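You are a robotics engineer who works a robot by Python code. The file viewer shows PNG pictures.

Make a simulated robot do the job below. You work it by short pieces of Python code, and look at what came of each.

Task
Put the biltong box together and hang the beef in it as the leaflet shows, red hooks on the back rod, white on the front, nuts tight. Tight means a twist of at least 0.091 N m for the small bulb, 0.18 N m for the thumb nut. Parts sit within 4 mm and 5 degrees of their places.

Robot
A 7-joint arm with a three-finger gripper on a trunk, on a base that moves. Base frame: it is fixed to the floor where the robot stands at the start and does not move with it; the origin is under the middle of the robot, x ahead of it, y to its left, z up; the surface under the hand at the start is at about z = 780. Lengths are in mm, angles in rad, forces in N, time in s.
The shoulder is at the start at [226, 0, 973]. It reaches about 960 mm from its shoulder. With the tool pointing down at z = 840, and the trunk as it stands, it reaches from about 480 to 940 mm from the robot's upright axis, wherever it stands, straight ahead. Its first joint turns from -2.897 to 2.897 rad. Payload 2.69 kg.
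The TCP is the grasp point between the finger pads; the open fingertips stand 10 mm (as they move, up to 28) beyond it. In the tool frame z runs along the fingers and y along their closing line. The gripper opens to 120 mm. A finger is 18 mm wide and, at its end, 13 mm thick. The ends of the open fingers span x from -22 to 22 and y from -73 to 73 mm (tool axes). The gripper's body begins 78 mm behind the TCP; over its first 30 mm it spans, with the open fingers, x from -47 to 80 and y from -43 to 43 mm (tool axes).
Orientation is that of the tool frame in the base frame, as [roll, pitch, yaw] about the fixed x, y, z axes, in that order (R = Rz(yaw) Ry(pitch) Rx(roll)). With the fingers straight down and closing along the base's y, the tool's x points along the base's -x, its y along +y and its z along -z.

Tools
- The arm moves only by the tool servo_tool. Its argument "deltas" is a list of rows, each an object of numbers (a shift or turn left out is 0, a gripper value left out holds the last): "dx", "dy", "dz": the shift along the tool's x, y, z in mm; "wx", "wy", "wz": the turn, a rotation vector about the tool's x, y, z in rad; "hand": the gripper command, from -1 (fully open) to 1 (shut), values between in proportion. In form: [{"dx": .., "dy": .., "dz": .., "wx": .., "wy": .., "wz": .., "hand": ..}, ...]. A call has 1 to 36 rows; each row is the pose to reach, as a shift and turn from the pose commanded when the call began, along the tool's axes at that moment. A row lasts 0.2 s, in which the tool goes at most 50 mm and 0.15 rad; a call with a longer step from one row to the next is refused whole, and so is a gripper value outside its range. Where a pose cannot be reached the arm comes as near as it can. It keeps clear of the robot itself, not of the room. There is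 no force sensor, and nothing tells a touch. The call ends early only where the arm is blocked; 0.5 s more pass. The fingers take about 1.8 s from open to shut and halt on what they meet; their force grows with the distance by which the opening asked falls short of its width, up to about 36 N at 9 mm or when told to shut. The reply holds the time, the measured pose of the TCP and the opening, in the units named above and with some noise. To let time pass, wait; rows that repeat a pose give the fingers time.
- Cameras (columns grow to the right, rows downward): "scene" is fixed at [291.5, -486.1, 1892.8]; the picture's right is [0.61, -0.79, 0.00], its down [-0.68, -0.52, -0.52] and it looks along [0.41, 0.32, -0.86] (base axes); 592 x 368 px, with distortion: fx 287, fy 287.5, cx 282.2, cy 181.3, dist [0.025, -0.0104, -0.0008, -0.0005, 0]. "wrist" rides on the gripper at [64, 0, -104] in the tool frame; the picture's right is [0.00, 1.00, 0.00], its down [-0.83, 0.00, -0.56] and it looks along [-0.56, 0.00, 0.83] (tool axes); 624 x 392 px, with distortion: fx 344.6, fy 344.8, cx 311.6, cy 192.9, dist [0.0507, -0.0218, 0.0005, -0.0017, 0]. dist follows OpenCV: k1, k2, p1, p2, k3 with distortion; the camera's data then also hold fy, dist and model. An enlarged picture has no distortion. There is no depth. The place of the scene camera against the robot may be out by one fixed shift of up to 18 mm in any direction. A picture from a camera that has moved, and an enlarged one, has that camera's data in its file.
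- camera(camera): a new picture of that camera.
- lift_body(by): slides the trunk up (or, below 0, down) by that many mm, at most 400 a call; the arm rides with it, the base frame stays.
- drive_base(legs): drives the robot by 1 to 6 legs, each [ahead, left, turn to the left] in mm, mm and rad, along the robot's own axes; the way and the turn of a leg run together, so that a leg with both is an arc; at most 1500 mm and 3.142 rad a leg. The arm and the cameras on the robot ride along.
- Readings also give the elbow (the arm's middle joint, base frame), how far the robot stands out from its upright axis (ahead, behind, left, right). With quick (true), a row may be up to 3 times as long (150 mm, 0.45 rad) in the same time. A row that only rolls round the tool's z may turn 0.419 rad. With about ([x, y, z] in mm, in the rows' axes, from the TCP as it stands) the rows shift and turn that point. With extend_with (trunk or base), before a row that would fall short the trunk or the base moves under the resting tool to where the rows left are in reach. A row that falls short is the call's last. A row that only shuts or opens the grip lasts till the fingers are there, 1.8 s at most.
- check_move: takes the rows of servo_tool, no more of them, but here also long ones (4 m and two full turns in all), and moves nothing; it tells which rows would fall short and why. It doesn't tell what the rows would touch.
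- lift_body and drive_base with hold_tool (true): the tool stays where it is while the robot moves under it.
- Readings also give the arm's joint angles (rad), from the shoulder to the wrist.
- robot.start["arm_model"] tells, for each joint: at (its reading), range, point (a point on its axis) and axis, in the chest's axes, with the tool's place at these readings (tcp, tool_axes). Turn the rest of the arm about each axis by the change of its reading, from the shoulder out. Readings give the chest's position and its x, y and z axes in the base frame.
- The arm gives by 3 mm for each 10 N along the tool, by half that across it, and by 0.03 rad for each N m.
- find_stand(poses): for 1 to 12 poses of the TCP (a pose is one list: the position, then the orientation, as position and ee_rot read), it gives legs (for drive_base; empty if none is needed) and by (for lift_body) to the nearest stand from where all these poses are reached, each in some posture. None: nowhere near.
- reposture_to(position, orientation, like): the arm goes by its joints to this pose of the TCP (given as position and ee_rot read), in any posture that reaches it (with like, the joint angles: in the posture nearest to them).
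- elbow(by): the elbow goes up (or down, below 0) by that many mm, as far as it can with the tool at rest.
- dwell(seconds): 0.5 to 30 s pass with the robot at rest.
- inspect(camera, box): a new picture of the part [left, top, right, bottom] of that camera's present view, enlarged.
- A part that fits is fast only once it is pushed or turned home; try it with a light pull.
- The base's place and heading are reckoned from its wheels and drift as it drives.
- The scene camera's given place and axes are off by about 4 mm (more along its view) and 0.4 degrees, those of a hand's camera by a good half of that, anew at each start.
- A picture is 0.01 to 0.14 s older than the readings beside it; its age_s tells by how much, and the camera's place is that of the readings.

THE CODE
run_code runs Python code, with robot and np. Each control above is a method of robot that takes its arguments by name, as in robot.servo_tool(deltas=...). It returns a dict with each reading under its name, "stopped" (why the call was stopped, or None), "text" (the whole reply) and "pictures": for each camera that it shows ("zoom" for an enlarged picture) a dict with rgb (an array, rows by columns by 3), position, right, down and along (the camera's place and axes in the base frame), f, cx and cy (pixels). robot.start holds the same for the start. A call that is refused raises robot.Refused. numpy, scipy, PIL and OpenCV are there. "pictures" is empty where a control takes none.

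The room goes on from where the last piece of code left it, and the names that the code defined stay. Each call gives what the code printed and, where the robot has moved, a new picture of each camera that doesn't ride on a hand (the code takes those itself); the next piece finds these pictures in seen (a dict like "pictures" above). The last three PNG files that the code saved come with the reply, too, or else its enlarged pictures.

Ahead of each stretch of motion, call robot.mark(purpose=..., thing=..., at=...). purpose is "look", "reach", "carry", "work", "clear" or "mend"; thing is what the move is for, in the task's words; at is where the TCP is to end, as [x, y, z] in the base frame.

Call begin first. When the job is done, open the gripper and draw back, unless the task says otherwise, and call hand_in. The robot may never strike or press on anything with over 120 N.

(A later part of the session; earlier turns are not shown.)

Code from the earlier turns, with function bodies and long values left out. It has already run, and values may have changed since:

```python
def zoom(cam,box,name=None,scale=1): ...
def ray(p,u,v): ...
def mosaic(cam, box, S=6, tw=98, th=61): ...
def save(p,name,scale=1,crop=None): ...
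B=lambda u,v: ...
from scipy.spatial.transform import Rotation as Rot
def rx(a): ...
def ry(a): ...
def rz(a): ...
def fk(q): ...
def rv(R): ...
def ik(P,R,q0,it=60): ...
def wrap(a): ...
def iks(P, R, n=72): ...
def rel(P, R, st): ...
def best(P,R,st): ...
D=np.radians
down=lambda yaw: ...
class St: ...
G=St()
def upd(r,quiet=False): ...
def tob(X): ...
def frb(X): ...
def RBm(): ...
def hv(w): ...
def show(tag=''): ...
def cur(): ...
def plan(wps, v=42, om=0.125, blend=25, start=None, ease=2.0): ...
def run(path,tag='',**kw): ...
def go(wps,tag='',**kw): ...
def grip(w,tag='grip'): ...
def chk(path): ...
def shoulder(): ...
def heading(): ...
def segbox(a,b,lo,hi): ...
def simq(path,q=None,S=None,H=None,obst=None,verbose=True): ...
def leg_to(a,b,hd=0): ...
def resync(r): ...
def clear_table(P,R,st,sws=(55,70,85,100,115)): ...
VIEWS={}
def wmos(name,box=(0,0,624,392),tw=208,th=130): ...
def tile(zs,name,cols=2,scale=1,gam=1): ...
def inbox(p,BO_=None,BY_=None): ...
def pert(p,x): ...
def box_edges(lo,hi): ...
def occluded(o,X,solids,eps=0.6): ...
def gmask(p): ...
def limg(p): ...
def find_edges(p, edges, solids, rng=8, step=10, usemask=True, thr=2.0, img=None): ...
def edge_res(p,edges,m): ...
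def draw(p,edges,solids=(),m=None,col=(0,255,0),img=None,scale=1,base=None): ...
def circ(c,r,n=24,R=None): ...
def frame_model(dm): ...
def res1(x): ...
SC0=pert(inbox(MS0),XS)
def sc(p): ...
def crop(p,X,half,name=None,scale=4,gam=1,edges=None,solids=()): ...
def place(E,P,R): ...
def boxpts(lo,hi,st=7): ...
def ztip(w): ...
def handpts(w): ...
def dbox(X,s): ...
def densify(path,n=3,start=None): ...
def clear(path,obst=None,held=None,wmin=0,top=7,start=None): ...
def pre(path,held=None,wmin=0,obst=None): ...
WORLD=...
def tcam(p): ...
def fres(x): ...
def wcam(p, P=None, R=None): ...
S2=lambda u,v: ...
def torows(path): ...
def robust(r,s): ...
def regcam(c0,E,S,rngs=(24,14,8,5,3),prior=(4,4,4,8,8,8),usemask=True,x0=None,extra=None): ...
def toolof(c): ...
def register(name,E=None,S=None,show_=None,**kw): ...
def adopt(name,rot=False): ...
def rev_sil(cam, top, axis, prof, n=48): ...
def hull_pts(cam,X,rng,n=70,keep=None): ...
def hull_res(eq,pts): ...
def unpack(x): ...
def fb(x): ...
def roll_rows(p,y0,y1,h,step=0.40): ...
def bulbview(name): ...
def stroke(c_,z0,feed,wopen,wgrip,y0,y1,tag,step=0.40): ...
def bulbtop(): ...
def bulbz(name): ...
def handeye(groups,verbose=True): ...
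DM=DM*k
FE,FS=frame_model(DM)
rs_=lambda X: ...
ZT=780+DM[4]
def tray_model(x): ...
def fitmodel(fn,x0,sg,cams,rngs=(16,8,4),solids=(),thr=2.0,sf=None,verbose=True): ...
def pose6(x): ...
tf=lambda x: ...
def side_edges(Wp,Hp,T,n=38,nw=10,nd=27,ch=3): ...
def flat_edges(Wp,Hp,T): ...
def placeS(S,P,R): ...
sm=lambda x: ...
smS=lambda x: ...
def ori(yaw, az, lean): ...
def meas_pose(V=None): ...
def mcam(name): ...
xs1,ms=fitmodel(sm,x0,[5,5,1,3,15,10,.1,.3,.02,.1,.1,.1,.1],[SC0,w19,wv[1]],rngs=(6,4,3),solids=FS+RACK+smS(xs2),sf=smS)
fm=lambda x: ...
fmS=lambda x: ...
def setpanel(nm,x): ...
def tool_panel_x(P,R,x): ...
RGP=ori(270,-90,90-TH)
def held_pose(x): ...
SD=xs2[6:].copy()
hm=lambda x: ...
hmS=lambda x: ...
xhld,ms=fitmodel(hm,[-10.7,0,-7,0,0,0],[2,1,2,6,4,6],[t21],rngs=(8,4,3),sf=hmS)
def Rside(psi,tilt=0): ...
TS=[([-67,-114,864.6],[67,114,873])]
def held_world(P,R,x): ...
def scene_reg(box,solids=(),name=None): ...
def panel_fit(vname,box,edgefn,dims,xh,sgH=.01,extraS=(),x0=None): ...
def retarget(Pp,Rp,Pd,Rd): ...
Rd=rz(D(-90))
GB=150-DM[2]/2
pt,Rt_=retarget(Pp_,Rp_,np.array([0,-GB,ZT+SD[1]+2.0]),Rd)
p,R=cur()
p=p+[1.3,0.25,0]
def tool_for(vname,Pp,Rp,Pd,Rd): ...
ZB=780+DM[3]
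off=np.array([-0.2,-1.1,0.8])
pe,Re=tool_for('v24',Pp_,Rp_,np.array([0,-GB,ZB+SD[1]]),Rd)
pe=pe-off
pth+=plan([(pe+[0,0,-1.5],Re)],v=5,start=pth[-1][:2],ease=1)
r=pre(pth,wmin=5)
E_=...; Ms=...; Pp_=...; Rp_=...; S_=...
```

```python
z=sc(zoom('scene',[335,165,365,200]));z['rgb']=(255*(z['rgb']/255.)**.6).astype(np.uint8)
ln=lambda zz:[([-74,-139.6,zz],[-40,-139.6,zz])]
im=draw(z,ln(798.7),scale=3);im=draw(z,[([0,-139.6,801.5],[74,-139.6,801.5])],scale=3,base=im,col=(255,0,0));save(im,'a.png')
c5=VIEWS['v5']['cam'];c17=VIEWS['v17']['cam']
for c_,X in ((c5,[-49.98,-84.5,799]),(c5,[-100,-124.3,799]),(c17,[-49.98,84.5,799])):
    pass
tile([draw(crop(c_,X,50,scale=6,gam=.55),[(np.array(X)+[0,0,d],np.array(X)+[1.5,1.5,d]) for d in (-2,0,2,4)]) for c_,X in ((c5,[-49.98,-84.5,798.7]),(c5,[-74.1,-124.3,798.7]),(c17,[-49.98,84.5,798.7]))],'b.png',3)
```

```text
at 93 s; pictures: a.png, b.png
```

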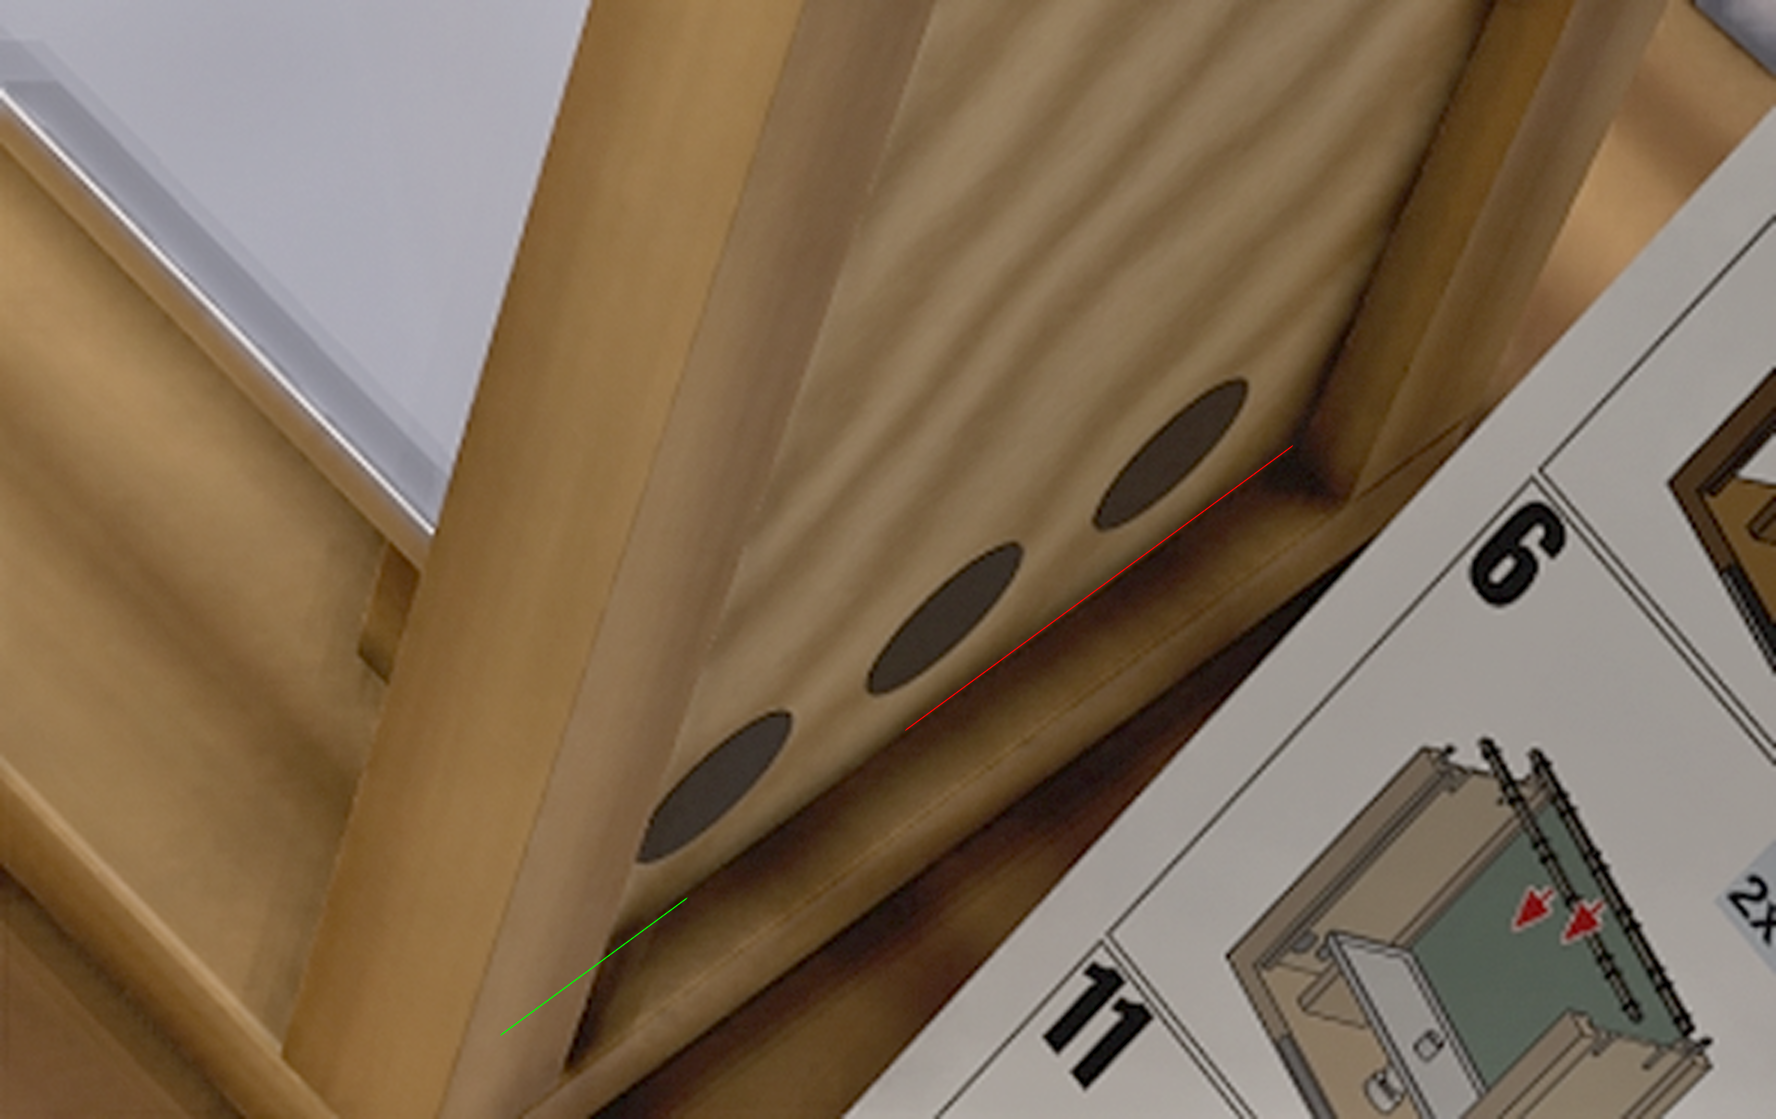

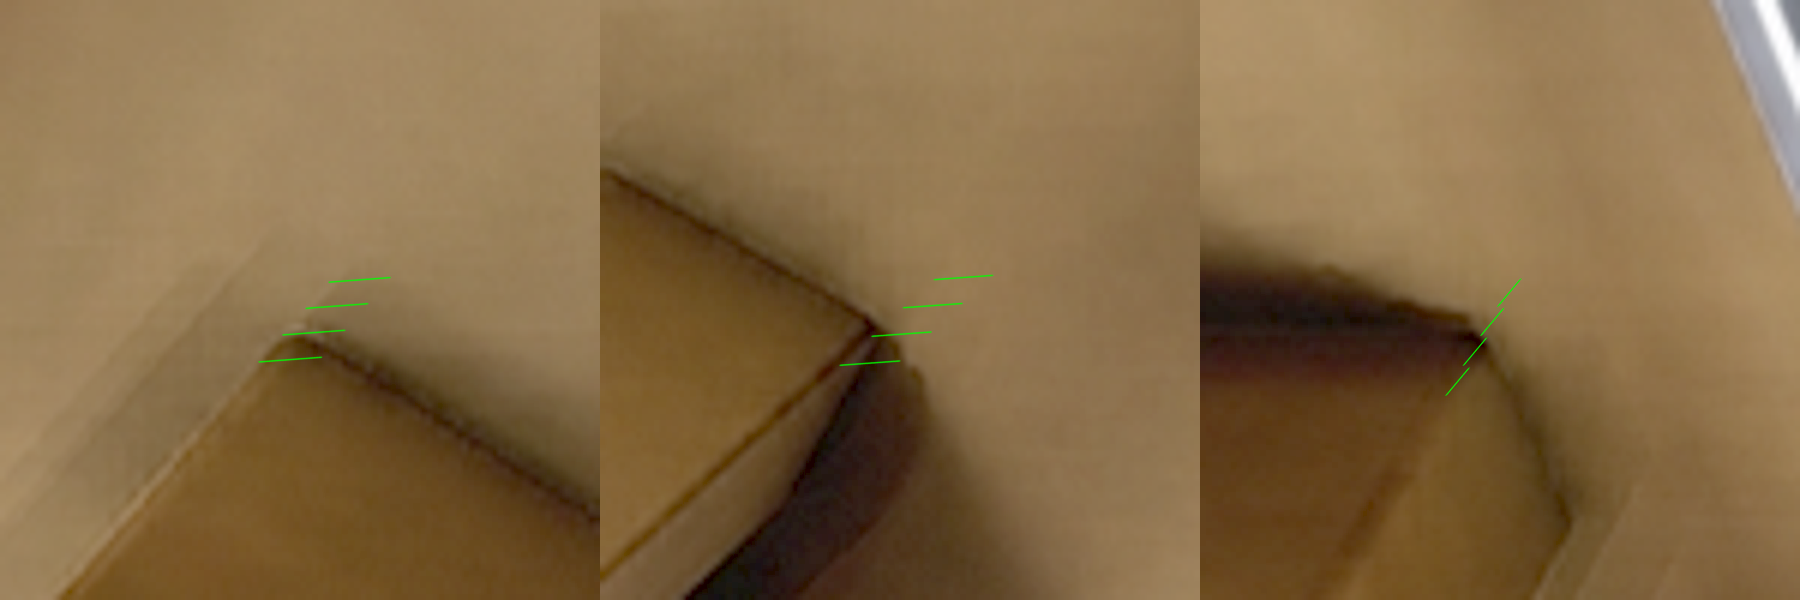

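```python
DM[3]=20.0;ZB=800.4
WORLD['sideR']=([-79,-GB-2.5,800],[79,-GB+2.5,1078.1])
def base_T():
    CA=G.CA;h=np.arctan2(CA[1,0],CA[0,0]) if abs(wrap(np.arctan2(CA[1,0],CA[0,0])-G.base[2]))<0.01 else np.arctan2(CA[0,1],CA[0,0])
    return np.array([G.base[0],G.base[1],0.]),h
def drive(a,b,hd=0,**kw):
    X0_,h0=base_T();P0_,R0_=G.P.copy(),G.R.copy();lg=leg_to(a,b,hd);r=robot.drive_base(legs=[lg],**kw);upd(r);X1,h1=base_T()
    if not kw.get('hold_tool'): G.cP=X1+rz(h1-h0)@(G.cP-X0_);G.cR=rz(h1-h0)@G.cR
    show('drive');print(' stand',tob(X1)[:2],'hd %.2f'%np.degrees(h1-G.BY),'leg',np.round(lg,3));return r
print(base_T(),G.base,tob(base_T()[0]))
p,R=cur();db=140-tob(base_T()[0])[1]
Pn,Rn=pose6(xs1);Rg=Rn@RGP;Pg=Pn+Rn@[-0.6,24,6]
Plook=Pg+Rn@[0,-12,55]
pth=plan([(p+[-10,0,70],R,14),([5,30,1165],Rside(45),12),(Plook-[8,db,0],Rg,12)],blend=50,om=0.135)
pth=[(p+[0,0,2],R,hv(14))]+[(a,b,min(h,hv(12))) for a,b,h in pth]
r=pre(pth,wmin=12)
```

```text
(array([ 213.9, -128.8,    0. ]), np.float64(-0.26011285246871)) [213.9, -128.8, -0.26] [-767.3 -130.8   -5.4]
sim: rows 17 maxerr 0.0 0.000 forearm axis clear 104 FL row 16 margins [1.78, 0.25, 1.09, 0.42, 0.5, 0.08, 1.56] q [-0.83, 1.9, 1.47, 0.87, 2.36, 1.86, -1.41] E [-282.   91. 1150.]
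clear: ['fing/sideR 2.1@2', 'knuck/sideR 5.0@1', 'body/FR 8.8@0', 'body/sideR 12.3@0', 'knuck/FR 25.5@0', 'fing/BR 26.2@0', 'fing/studB 36.2@0']
check: every row is in reach
at 93 s; pictures: scene
```

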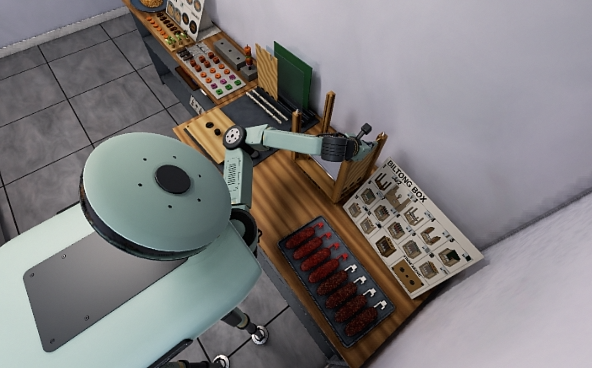

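```python
pth=plan([(p+[-10,0,85],R,14),([5,30,1168],Rside(45),12),(Plook-[8,db,0],Rg,12)],blend=45,om=0.135)
pth=[(p+[0,0,2],R,hv(14))]+[(a,b,min(h,hv(12))) for a,b,h in pth]
r=pre(pth,wmin=12)
if 'every row' in r['text']:
    robot.mark(purpose='reach',thing='second side panel',at=[float(v) for v in frb(Pg)])
    run(pth,'swing');drive(-760,140)
    M=wmos('v26');w=mcam('v26')
    x_,ms=fitmodel(sm,xs1,[8,8,1,3,8,15,.01,.01,.01,.01,.01,.01,.01],[w],rngs=(30,16,8,3),sf=smS)
    save(draw(w,sm(x_),smS(x_),m=ms[0]),'a.png',.8);print(xs1[:6])
```

```text
sim: rows 18 maxerr 0.0 0.000 forearm axis clear 104 FL row 17 margins [1.78, 0.24, 1.09, 0.42, 0.5, 0.08, 1.55] q [-0.83, 1.9, 1.48, 0.87, 2.36, 1.86, -1.41] E [-282.   91. 1151.]
clear: ['fing/sideR 2.7@2', 'knuck/sideR 5.0@0', 'body/FR 8.8@0', 'body/sideR 12.3@0', 'knuck/FR 25.5@0', 'fing/BR 26.2@0', 'fing/studB 36.2@0']
check: every row is in reach
swing t=97.3 tcp(box) [  50.3  281.7 1119.5] err [-0.1 -1.7  0.1] rerr(mrad) [-2.8 -2.7  6.5] w=12.2 q=[-0.83, 1.91, 1.49, 0.87, 2.35, 1.86, -1.42] E [-282.   88. 1151.] chestz 1037 stop=None
drive t=100.1 tcp(box) [  55.1  556.1 1119. ] err [-6.6  1.4 -0.4] rerr(mrad) [ 0.3 -4.4  0.3] w=12.2 q=[-0.83, 1.91, 1.49, 0.88, 2.35, 1.86, -1.42] E [-277.  365. 1154.] chestz 1037 stop=None
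 stand [-755.3  139.2] hd -0.01 leg [  7.1 270.8   0. ]
fit [252] [0.17] [57.776, 541.24, 1058.244, 3.333, 17.234, 52.453, 158.178, 276.0, 4.929, 40.016, 9.304, 27.956, 3.328] sd [0.024, 0.089, 0.366, 2.837, 0.353, 0.584, 0.01, 0.01, 0.01, 0.01, 0.01, 0.01, 0.01]
[  58.5  542.4 1058.4    3.1   17.7   55.8]
at 100 s; pictures: scene, a.png
```

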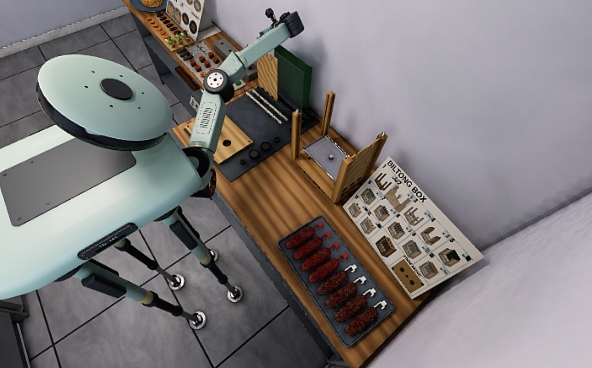

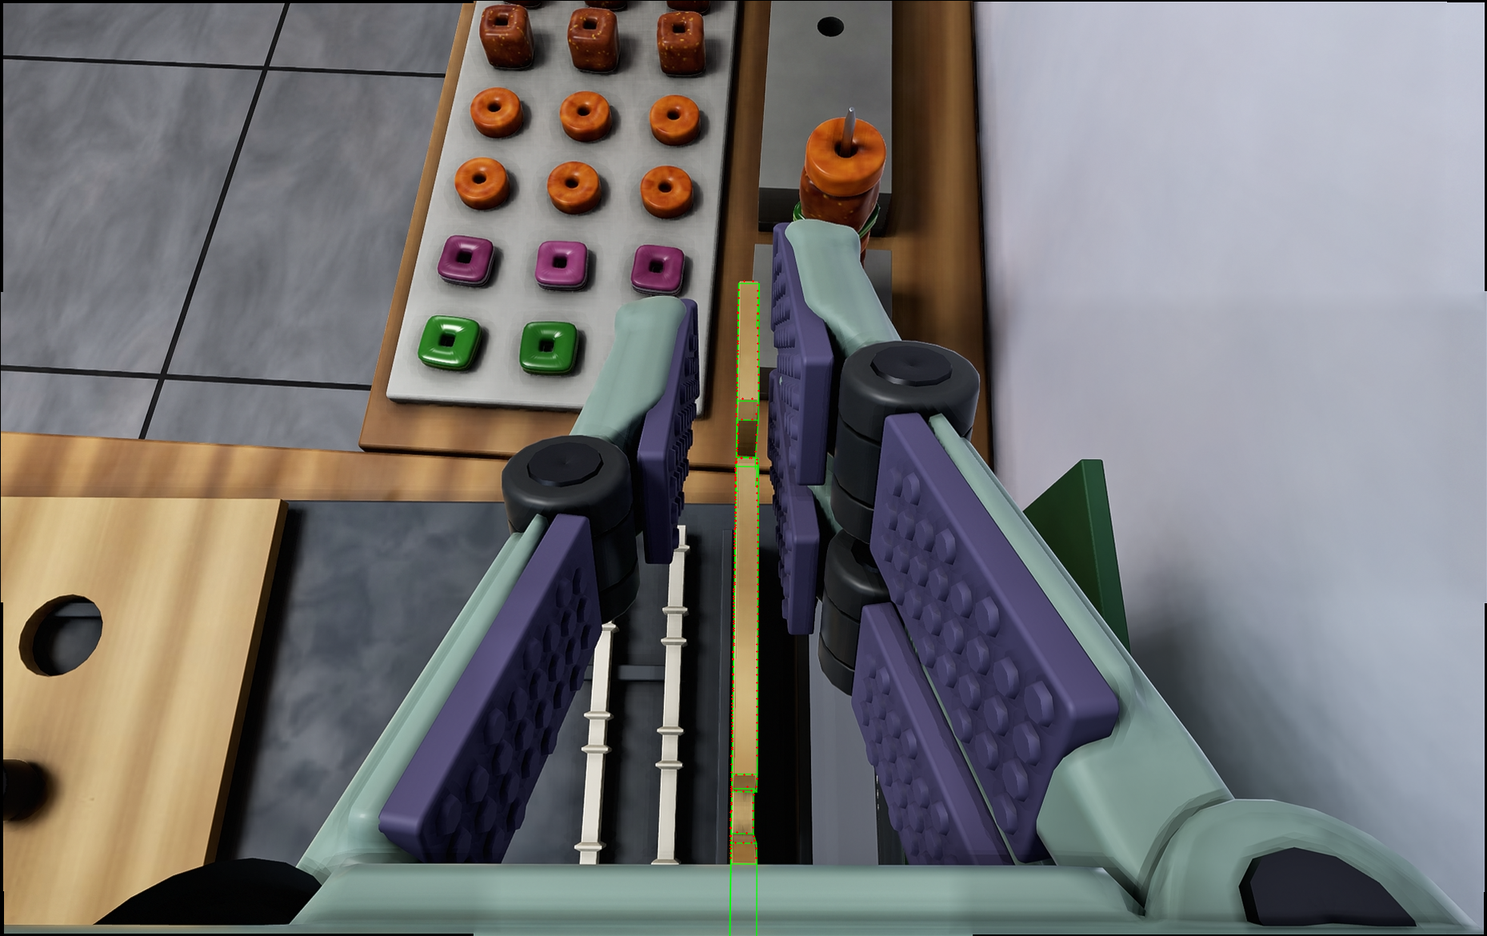

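```python
def base_T():
    CA=G.CA;h=np.arctan2(CA[1,0],CA[0,0]) if abs(wrap(np.arctan2(CA[1,0],CA[0,0])-G.base[2]))<0.01 else np.arctan2(CA[0,1],CA[0,0])
    X=G.chest-rz(h)@[126,0,0];X[2]=0;return X,h
def leg_to(a,b,hd=0):
    X=frb([a,b,0]);X0_,h=base_T();d=(rz(-h)@(X-X0_))[:2];tu=wrap(G.BY+hd-h)
    if abs(tu)<0.004: tu=0.
    else: d=np.linalg.solve(np.array([[np.sin(tu),-(1-np.cos(tu))],[1-np.cos(tu),np.sin(tu)]])/tu,d)
    return [float(d[0]),float(d[1]),float(tu)]
def heading(): return base_T()[1]-G.BY
print('stand',tob(base_T()[0]))
Pm,Rm=meas_pose(VIEWS['v26']);G.cP=frb(Pm+[0,1.2,0.3]);VIEWS['v26']['cP']=G.cP.copy()
# stud height from the scene
for X_,uv in (([-87,137.1],B(219,360)),([87,-137.1],B(1274,634))):
    o,r_=ray(SC0,*uv);t=((np.array(X_)-o[:2])@r_[:2])/(r_[:2]@r_[:2]);print('stud top',o+t*r_)
xs1n=x_.copy();setpanel('side1',xs1n)
TH=40;RGP=ori(270,-90,90-TH)
Pn,Rn=pose6(xs1n);Rg=Rn@RGP;Pg=Pn+Rn@[-0.5,20,5]
pth=plan([(Pg+Rn@[0,-4,34],Rg,12)],v=20,ease=1)
pth+=plan([(Pg,Rg,12)],v=14,start=pth[-1][:2],ease=1)
r=pre(pth)
if 'every row' in r['text']:
    run(pth,'at side1');M=wmos('v27',(208,0,416,392));w=mcam('v27')
    x_,ms=fitmodel(sm,xs1n,[3,3,3,5,5,10,.01,.01,.01,.01,.01,.01,.01],[w],rngs=(12,6,3),sf=smS)
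    save(draw(w,sm(x_),smS(x_),m=ms[0]),'a.png',.7)
    Pm,Rm=meas_pose(M);xh0=np.r_[Rm.T@(x_[:3]-Pm),0,0,0];print('panel in tool',xh0)
```

```text
stand [-758.4  136.8   -5.4]
stud top [ -87.   137.1 1099.4]
stud top [  87.  -137.  1099.3]
sim: rows 7 maxerr 0.0 0.000 forearm axis clear 131 rack row 6 margins [1.99, 0.26, 1.08, 0.84, 0.52, 0.15, 1.53] q [-0.87, 1.83, 1.47, 0.94, 2.32, 1.84, -1.47] E [-283.  381. 1127.]
clear: ['knuck/window 0.9@6', 'fing/side1 3.0@4', 'knuck/side1 5.0@6', 'fing/window 7.8@6', 'body/window 23.5@6', 'body/side1 23.6@6', 'body/back 43.0@6']
check: every row is in reach
at side1 t=102.6 tcp(box) [  59.4  560.4 1062.2] err [ 3.1 -0.8 -1.1] rerr(mrad) [ 3.  -7.7  6.2] w=12.2 q=[-0.87, 1.83, 1.48, 0.94, 2.32, 1.84, -1.49] E [-283.  383. 1128.] chestz 1037 stop=None
fit [270] [0.45] [59.396, 540.99, 1058.384, 3.518, 3.985, 55.45, 158.178, 276.0, 4.926, 40.015, 9.304, 27.956, 3.328] sd [0.018, 0.084, 0.234, 3.783, 0.519, 0.529, 0.01, 0.01, 0.01, 0.01, 0.01, 0.01, 0.01]
panel in tool [-15.4  -1.  -11.7   0.    0.    0. ]
at 103 s; pictures: scene, a.png
```

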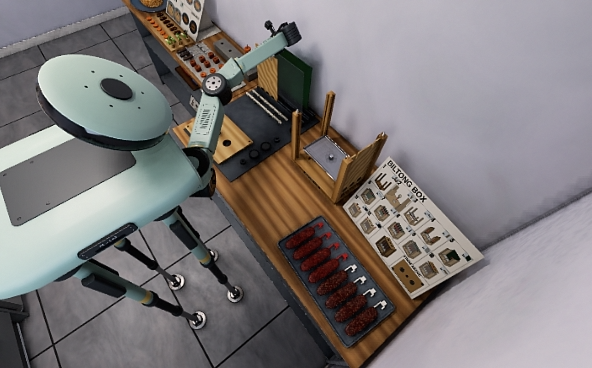

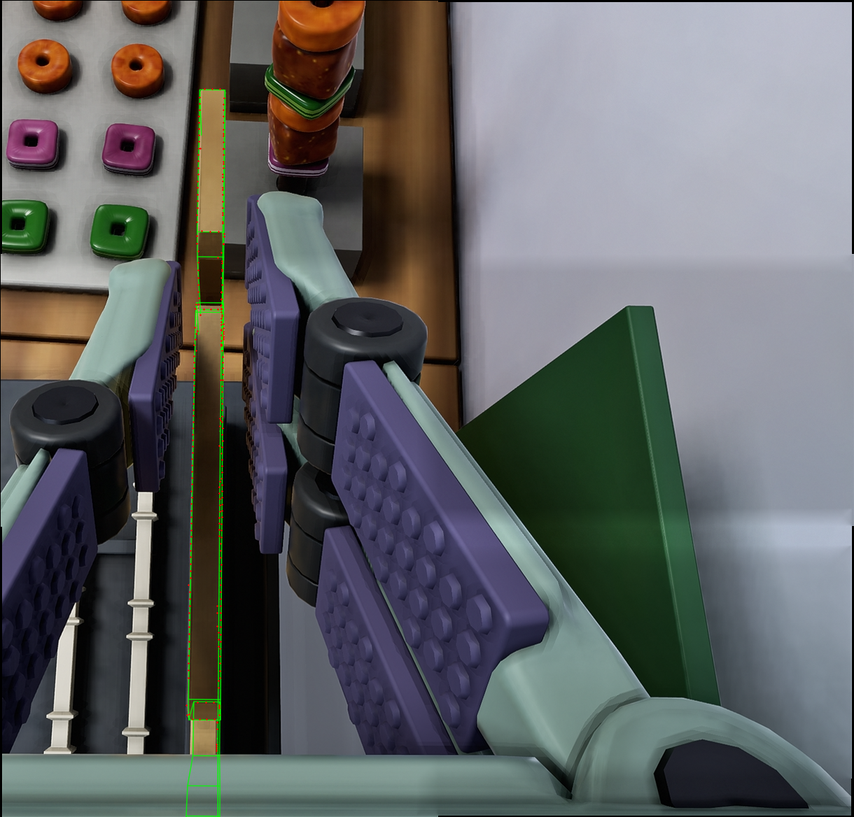

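```python
WORLD['studF']=([-90.2,134,1080],[-84,140.2,1099.6]);WORLD['studB']=([84,-140.2,1080],[90.2,-134,1099.6])
p,R=cur();p=p+Rn@[-0.6,0,0]
run([(p,R,hv(6)),(p,R,1.0),(p,R,1.0)],'shut')
M=wmos('v28',(208,0,416,392));xh0[1]=-0.2
xhld,ms=fitmodel(hm,xh0,[2,1,2,4,3,6],[tcam(M)],rngs=(8,4,3),sf=hmS);xhld[4]=0
heldS=boxpts([-2.5,-79,-278],[2.5,79,0],10)@held_pose(xhld)[1].T+held_pose(xhld)[0]
W2={k_:v for k_,v in WORLD.items() if k_!='side1'}
def tool_at(Pd,Rd,xh): hp,hR=held_pose(xh);R=Rd@hR.T;return Pd-R@hp,R
pe,Re=tool_at(np.array([0,GB,ZT+278+11]),Rd,xhld)
wps=[(p+Rn@[0,-5,30],R),(p+Rn@[0,-20,60],R),([-5,450,1200],Rside(85)),([0,310,1330],Rside(50)),([21,185,1380],Rside(12)),(pe,Re)]
pth=plan(wps,blend=24,v=36,om=0.11)
r=pre(pth,held=heldS,wmin=5,obst=W2)
if 'every row' in r['text'] and 4<G.w<6:
    robot.mark(purpose='carry',thing='second side panel',at=[float(v) for v in frb([20,137,1083])])
    run(pth,'above left grooves');del WORLD['side1'];M=wmos('v29');save(M,'a.png',.7)
    Ms=sc(mosaic('scene',[275,20,375,150]));save(Ms,'b.png',1.2)
```

```text
shut t=104.1 tcp(box) [  56.7  559.5 1062.8] err [ 1.  -1.6 -0.6] rerr(mrad) [-4.2 -0.9  4.7] w=4.9 q=[-0.87, 1.83, 1.48, 0.94, 2.31, 1.85, -1.48] E [-283.  380. 1129.] chestz 1037 stop=None
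fit [162] [0.5] [-15.063, -0.498, -12.34, 0.63, -0.933, -0.652] sd [0.178, 0.023, 0.17, 3.126, 1.853, 0.514]
sim: rows 21 maxerr 1.5 0.009 forearm axis clear 139 rack row 0 margins [1.83, 0.0, 1.09, 0.85, 0.55, 0.0, 1.49] q [-0.74, 2.12, 0.73, 1.3, 1.8, 1.81, -0.63] E [-299.  316. 1242.]
clear: ['held/table 1.3@0', 'knuck/window 5.0@0', 'held/studF 5.0@20', 'held/FL 11.0@20', 'held/BL 11.0@20', 'fing/window 11.9@1', 'held/window 25.4@0']
check: every row is in reach
above left grooves t=108.7 tcp(box) [  20.   135.7 1371.5] err [ 0.9 -0.9 -1.5] rerr(mrad) [ 3.6 -7.  -0. ] w=4.8 q=[-0.74, 2.12, 0.74, 1.31, 1.8, 1.8, -0.64] E [-298.  315. 1241.] chestz 1037 stop=None
at 109 s; pictures: scene, a.png, b.png
```

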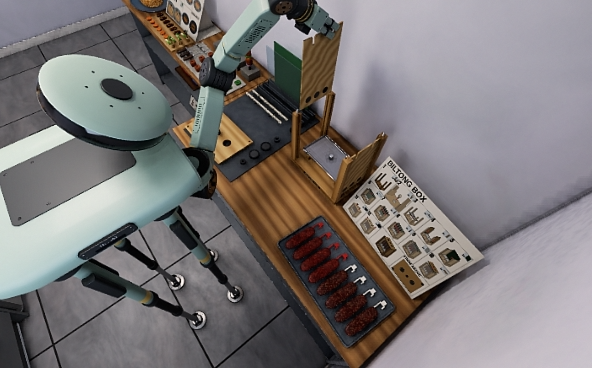

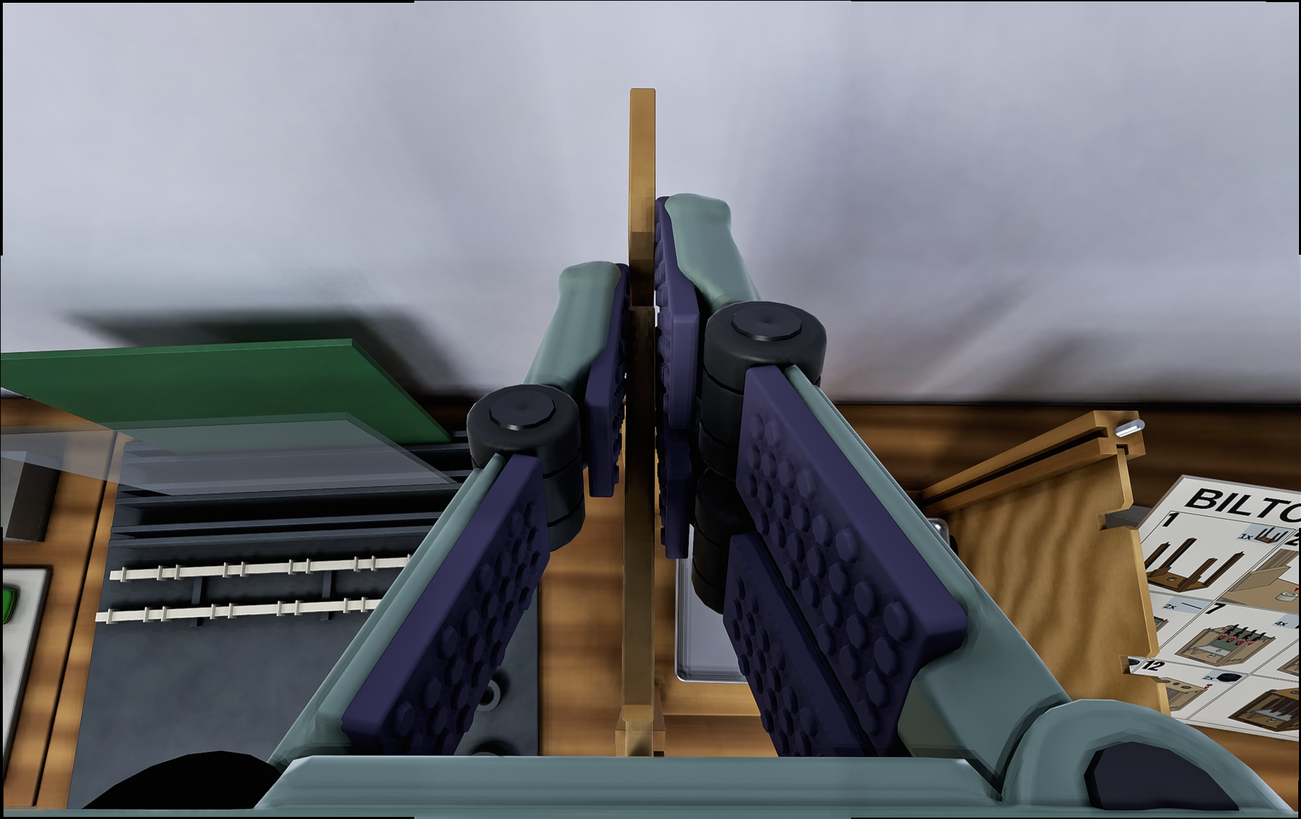

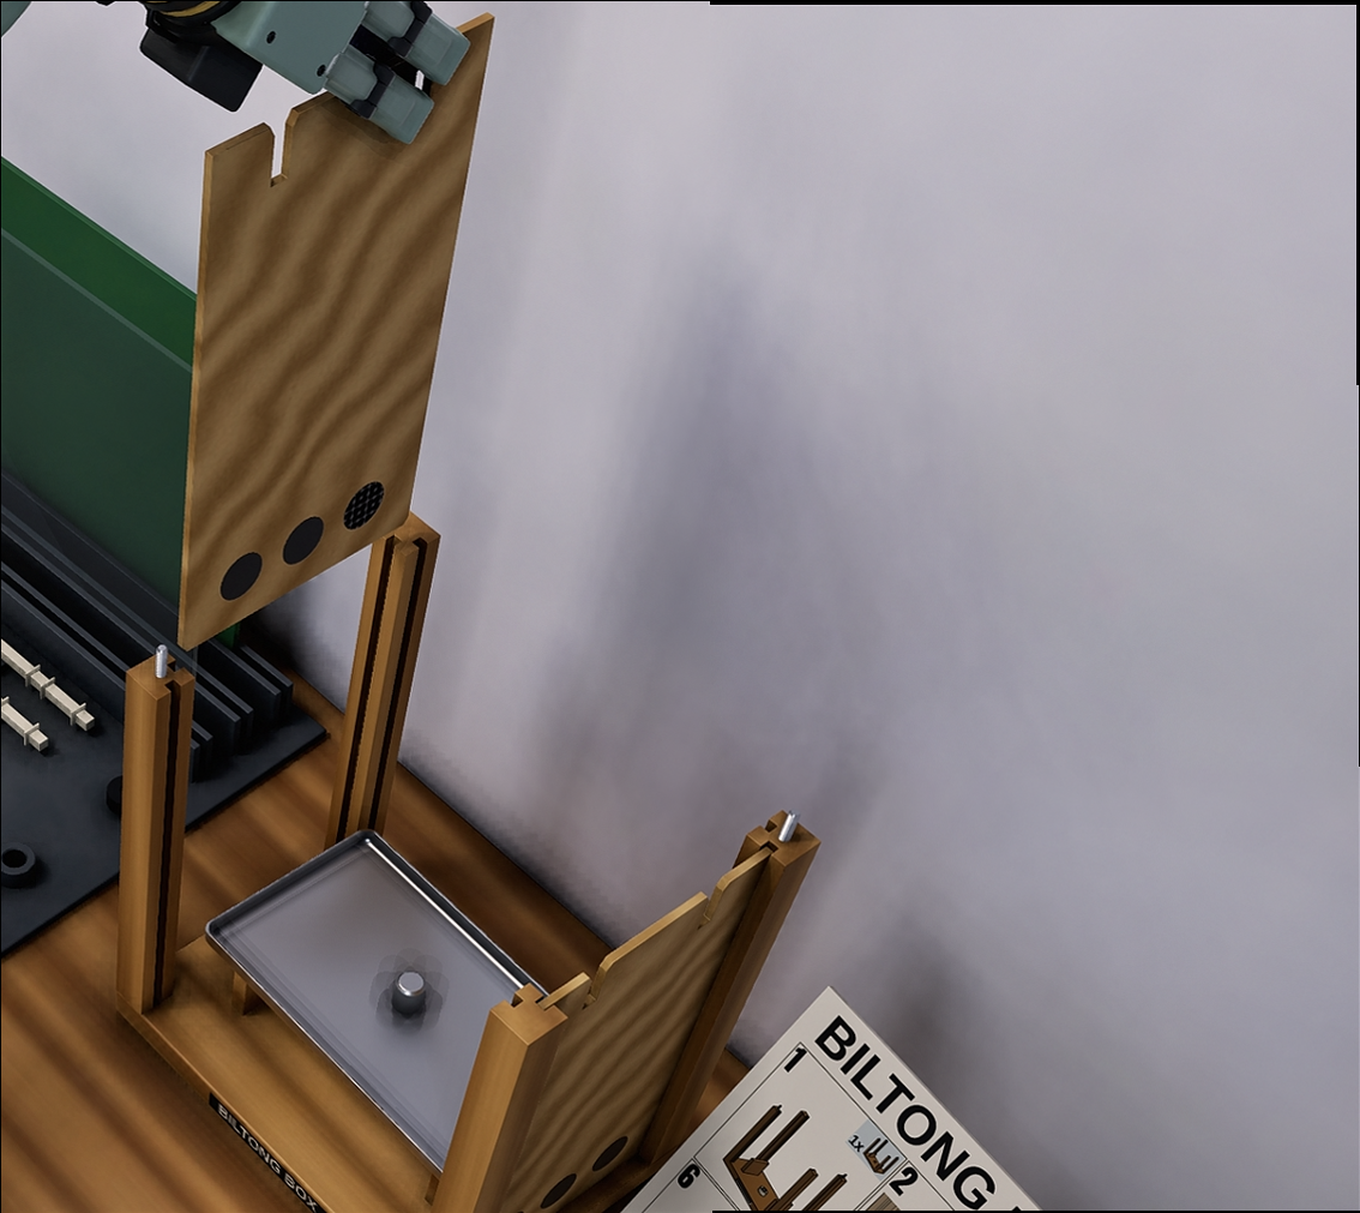

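```python
FE,FS=frame_model(np.r_[DM[:3],19.2,DM[4:]])
SR=[([-79,-GB-2.5,800],[79,-GB+2.5,1078.1])]
FE0=list(FE);FE=FE0+tf([0.2,-0.2,864.6,0,0,0])[:4]
Pp_,Rp_,x_,Ms,E_,S_,ms=panel_fit('v29',[280,15,390,200],side_edges,SD,xhld,sgH=.3,extraS=SR)
tile([draw(crop(Ms,X,(60,45),scale=6),E_+FE,FS+S_) for X in ([-78,137,1088],[78,137,1088])],'a.png')
save(draw(VIEWS['v29']['cam'],FE+E_,FS+S_+SR+TS),'b.png',1.3,(800,500,1859,1100))
```

```text
reg n=202 med=0.12 in=0.92 x=[ 0.7 -2.4  0.1  5.6 -4.8  4.4] sd=[0.8 1.3 0.7 2.7 1.2 1.1]
 true tool [  20.4  135.  1373.3] true-cmd [ 1.3 -1.6  0.3] [ 5.6 -4.8  4.4] true-meas [ 0.3 -0.7  1.8] [2.  2.1 4.5]
reg n=663 med=0.16 in=0.93 x=[ 0.3 -0.3 -0.  -0.2 -0.3  0.8] sd=[0.5 0.5 0.5 0.4 0.4 0.4]
 scene shift px [-0.2  0.1]
fit [155, 226] [0.3, 0.32] [-0.092, -0.039, 0.08, -4.806, 0.625, 1.054, 276.817] sd [0.062, 0.019, 0.121, 1.099, 1.259, 0.502, 0.278]
top [1.18, 135.43, 1369.72] foot [[-76.73, 135.23, 1092.57], [81.41, 136.1, 1093.24]]
at 109 s; pictures: a.png, b.png
```

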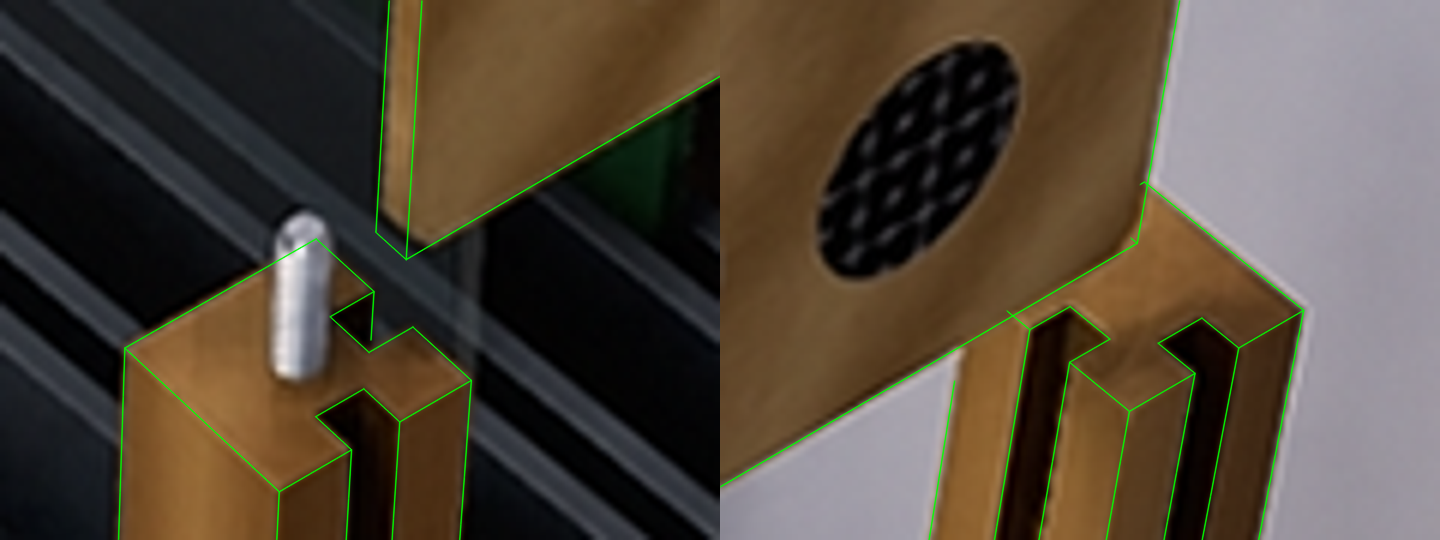

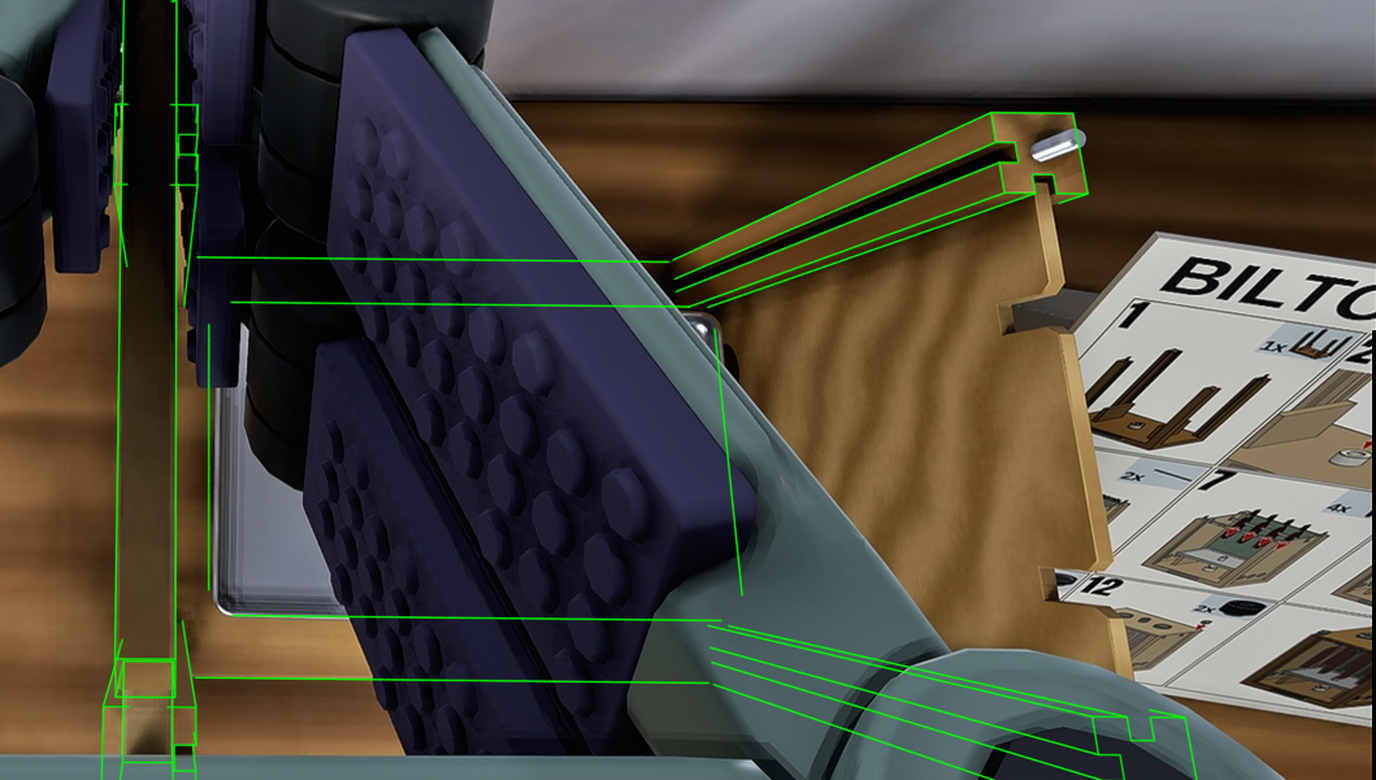

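```python
FE=FE0+tf([0.2,-0.2,864.6,0,0,0])[:2]
def foot_retarget(Pp,Rp,Hp,foot_d,Rd,frac=1.0):
    p,R=cur();w=rv(Rd@Rp.T);w[:2]*=frac;dR=Rot.from_rotvec(w).as_matrix();f=Pp+Rp@[0,0,-Hp];return np.array(foot_d)+dR@(p-f),dR@R
pt,Rt_=foot_retarget(Pp_,Rp_,SD[1],[0,GB,ZT+2.5],Rd,0.)
go([(pt+[0,0,5],Rt_),(pt,Rt_)],'2mm above',v=5,blend=2,ease=1)
M=wmos('v30')
Pp_,Rp_,x_,Ms,E_,S_,ms=panel_fit('v30',[280,15,390,200],side_edges,SD,xhld,sgH=.3,extraS=SR)
tile([draw(crop(Ms,X,(45,35),scale=8),E_+FE,FS+S_) for X in ([-78,137,1082],[78,137,1082])]+[crop(Ms,X,(45,35),scale=8) for X in ([-78,137,1082],[78,137,1082])],'a.png')
```

```text
2mm above t=109.9 tcp(box) [  18.   136.6 1362.3] err [ 1.2 -1.4 -0.6] rerr(mrad) [ 3.6 -7.   7.5] w=5.2 q=[-0.75, 2.1, 0.73, 1.35, 1.8, 1.8, -0.66] E [-297.  322. 1234.] chestz 1037 stop=None
reg n=202 med=0.12 in=0.94 x=[-0.  -2.2  0.4  4.1 -4.7  8.4] sd=[0.7 1.2 0.6 2.4 1.1 1. ]
 true tool [  17.3  136.6 1363.5] true-cmd [ 0.5 -1.4  0.6] [ 4.1 -4.7  8.4] true-meas [-0.6 -0.   1.2] [0.5 2.3 0.9]
reg n=637 med=0.16 in=0.93 x=[ 0.3 -0.3  0.  -0.2 -0.2  0.8] sd=[0.5 0.5 0.5 0.4 0.4 0.4]
 scene shift px [-0.2  0.1]
fit [150, 221] [0.33, 0.4] [0.099, -0.066, -0.179, -4.249, -0.164, 1.529, 276.784] sd [0.064, 0.02, 0.112, 1.053, 1.264, 0.511, 0.275]
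top [-1.72, 136.97, 1359.65] foot [[-79.46, 136.58, 1082.49], [78.68, 137.28, 1083.25]]
at 110 s; pictures: scene, a.png
```

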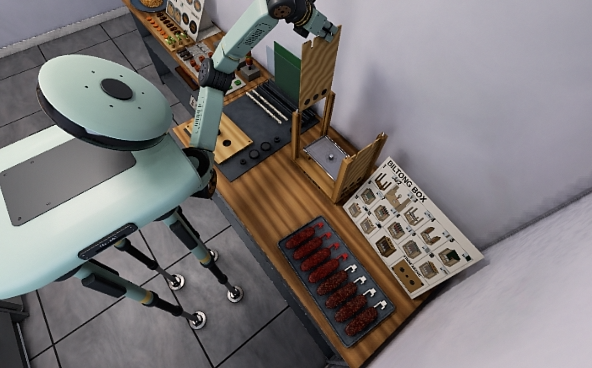

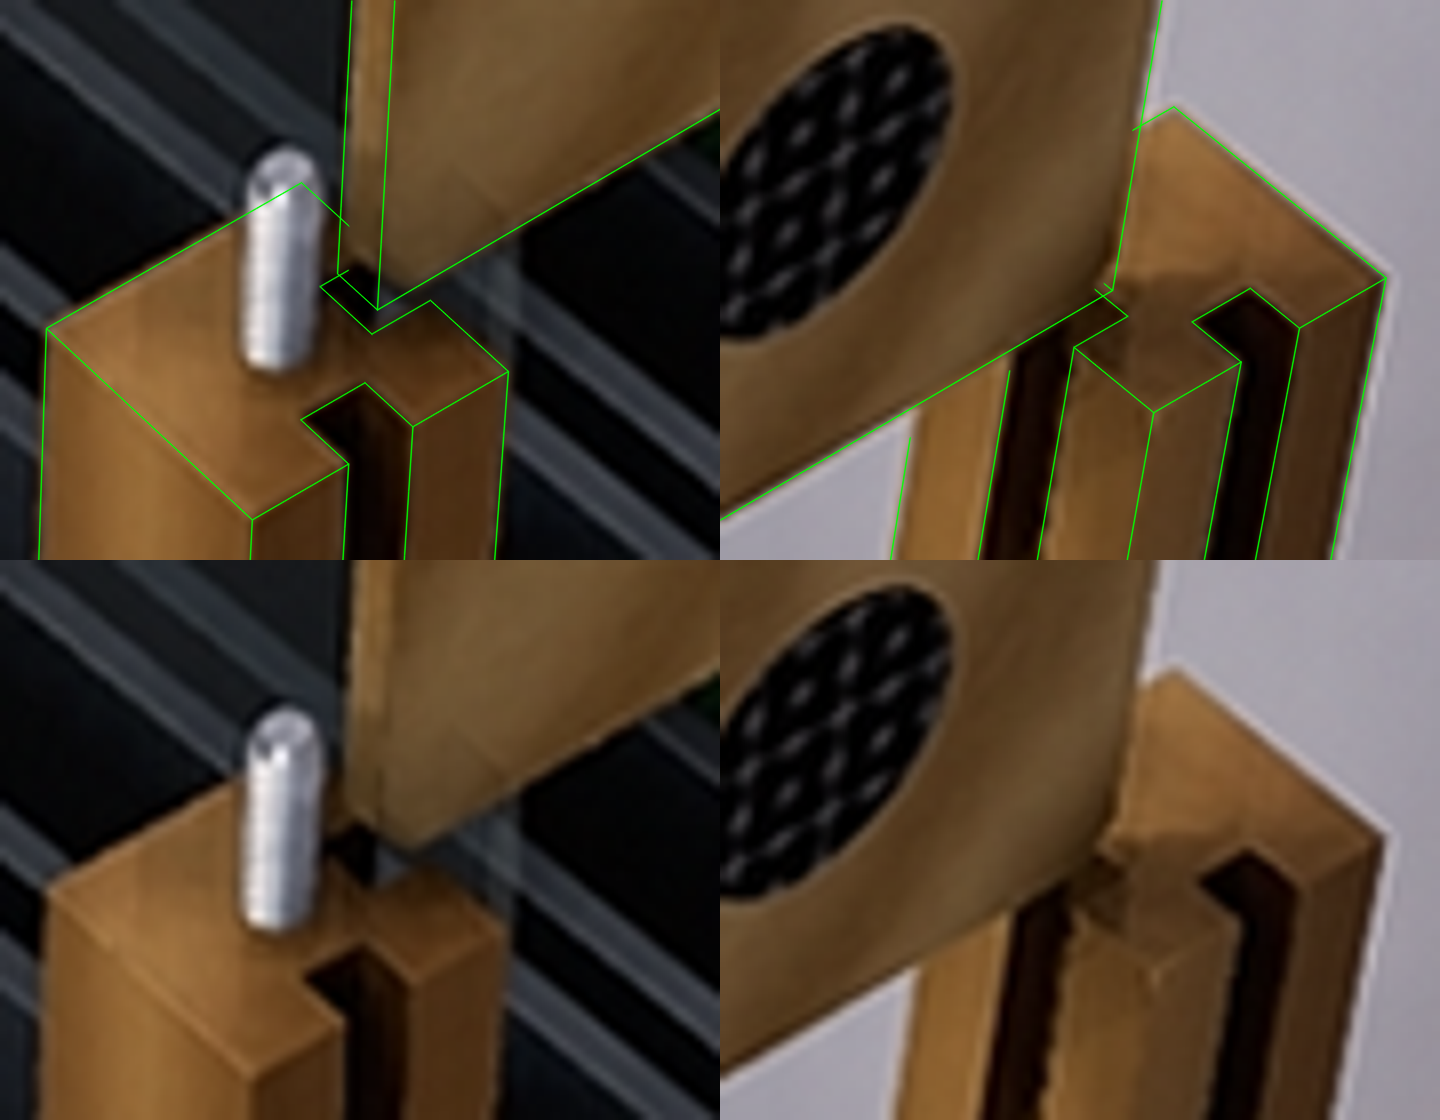

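```python
p,R=cur();p=p+[0.3,0.2,0]
go([(p+[0,0,-9],R)],'entering',v=3,ease=1)
ez=(G.P-G.cP)[2];er=np.linalg.norm(rv(G.R@G.cR.T))
if ez<1.2:
    pe,Re=tool_for('v30',Pp_,Rp_,np.array([0,GB,1078.1]),Rd);pe=pe-np.array([0.3,-1.2,0.6]);print(pe,rv(Re@cur()[1].T)*1000)
    pth=plan([(pe+[0,0,230],Re),(pe+[0,0,10],Re)],v=26,blend=10)
    pth+=plan([(pe+[0,0,-1.5],Re)],v=5,start=pth[-1][:2],ease=1)
    r=pre(pth,wmin=5)
    if 'every row' in r['text']:
        run(pth,'seated');M=wmos('v31')
        Pp_,Rp_,x_,Ms,E_,S_,ms=panel_fit('v31',[280,80,390,200],side_edges,SD,xhld,sgH=.3,extraS=SR)
save(sc(mosaic('scene',[270,70,390,200])),'a.png',1)
```

```text
entering t=111.3 tcp(box) [  18.   137.5 1353.2] err [ 0.9 -0.8 -0.7] rerr(mrad) [ 3.6 -7.   7.5] w=5.2 q=[-0.76, 2.08, 0.73, 1.39, 1.8, 1.8, -0.67] E [-299.  326. 1231.] chestz 1037 stop=None
[  18.7  137.9 1081.3] [4.2 0.1 4. ]
sim: rows 17 maxerr 0.1 0.000 forearm axis clear 133 FL row 16 margins [1.89, 0.1, 1.57, 0.47, 0.81, 0.21, 2.03] q [-0.97, 1.58, 1.0, 2.09, 2.05, 1.63, -0.97] E [-305.  418. 1053.]
clear: ['body/studF 3.9@16', 'body/FL 18.0@16', 'fing/BL 19.8@16', 'knuck/studF 31.3@16', 'knuck/FL 36.2@16', 'wrist/studF 56.4@16', 'knuck/BL 60.4@16']
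check: every row is in reach
seated t=114.9 tcp(box) [  21.3  135.7 1080. ] err [ 2.5 -2.1  0.2] rerr(mrad) [ -0.7 -12.1   1.5] w=5.2 q=[-0.97, 1.58, 1.0, 2.1, 2.06, 1.62, -0.98] E [-303.  417. 1054.] chestz 1037 stop=None
reg n=315 med=0.20 in=0.90 x=[ 0.8 -2.   1.4  0.5 -7.2  3.7] sd=[0.3 0.1 0.2 0.5 0.8 0.7]
 true tool [  20.4  136.  1081.5] true-cmd [ 1.6 -1.9  1.7] [ 0.5 -7.2  3.7] true-meas [-0.9  0.3  1.5] [1.1 5.  2.2]
reg n=586 med=0.18 in=0.91 x=[ 0.3 -0.2 -0.1  0.  -0.1  0.4] sd=[0.5 0.5 0.5 0.4 0.4 0.4]
 scene shift px [-0.1  0.1]
fit [155, 65] [0.22, 0.45] [0.601, 0.114, 0.364, -4.748, 9.702, -2.668, 276.678] sd [0.08, 0.018, 0.192, 0.743, 3.227, 0.501, 0.285]
top [1.84, 136.59, 1078.13] foot [[-77.98, 136.63, 801.66], [80.17, 136.54, 801.24]]
at 115 s; pictures: scene, a.png
```

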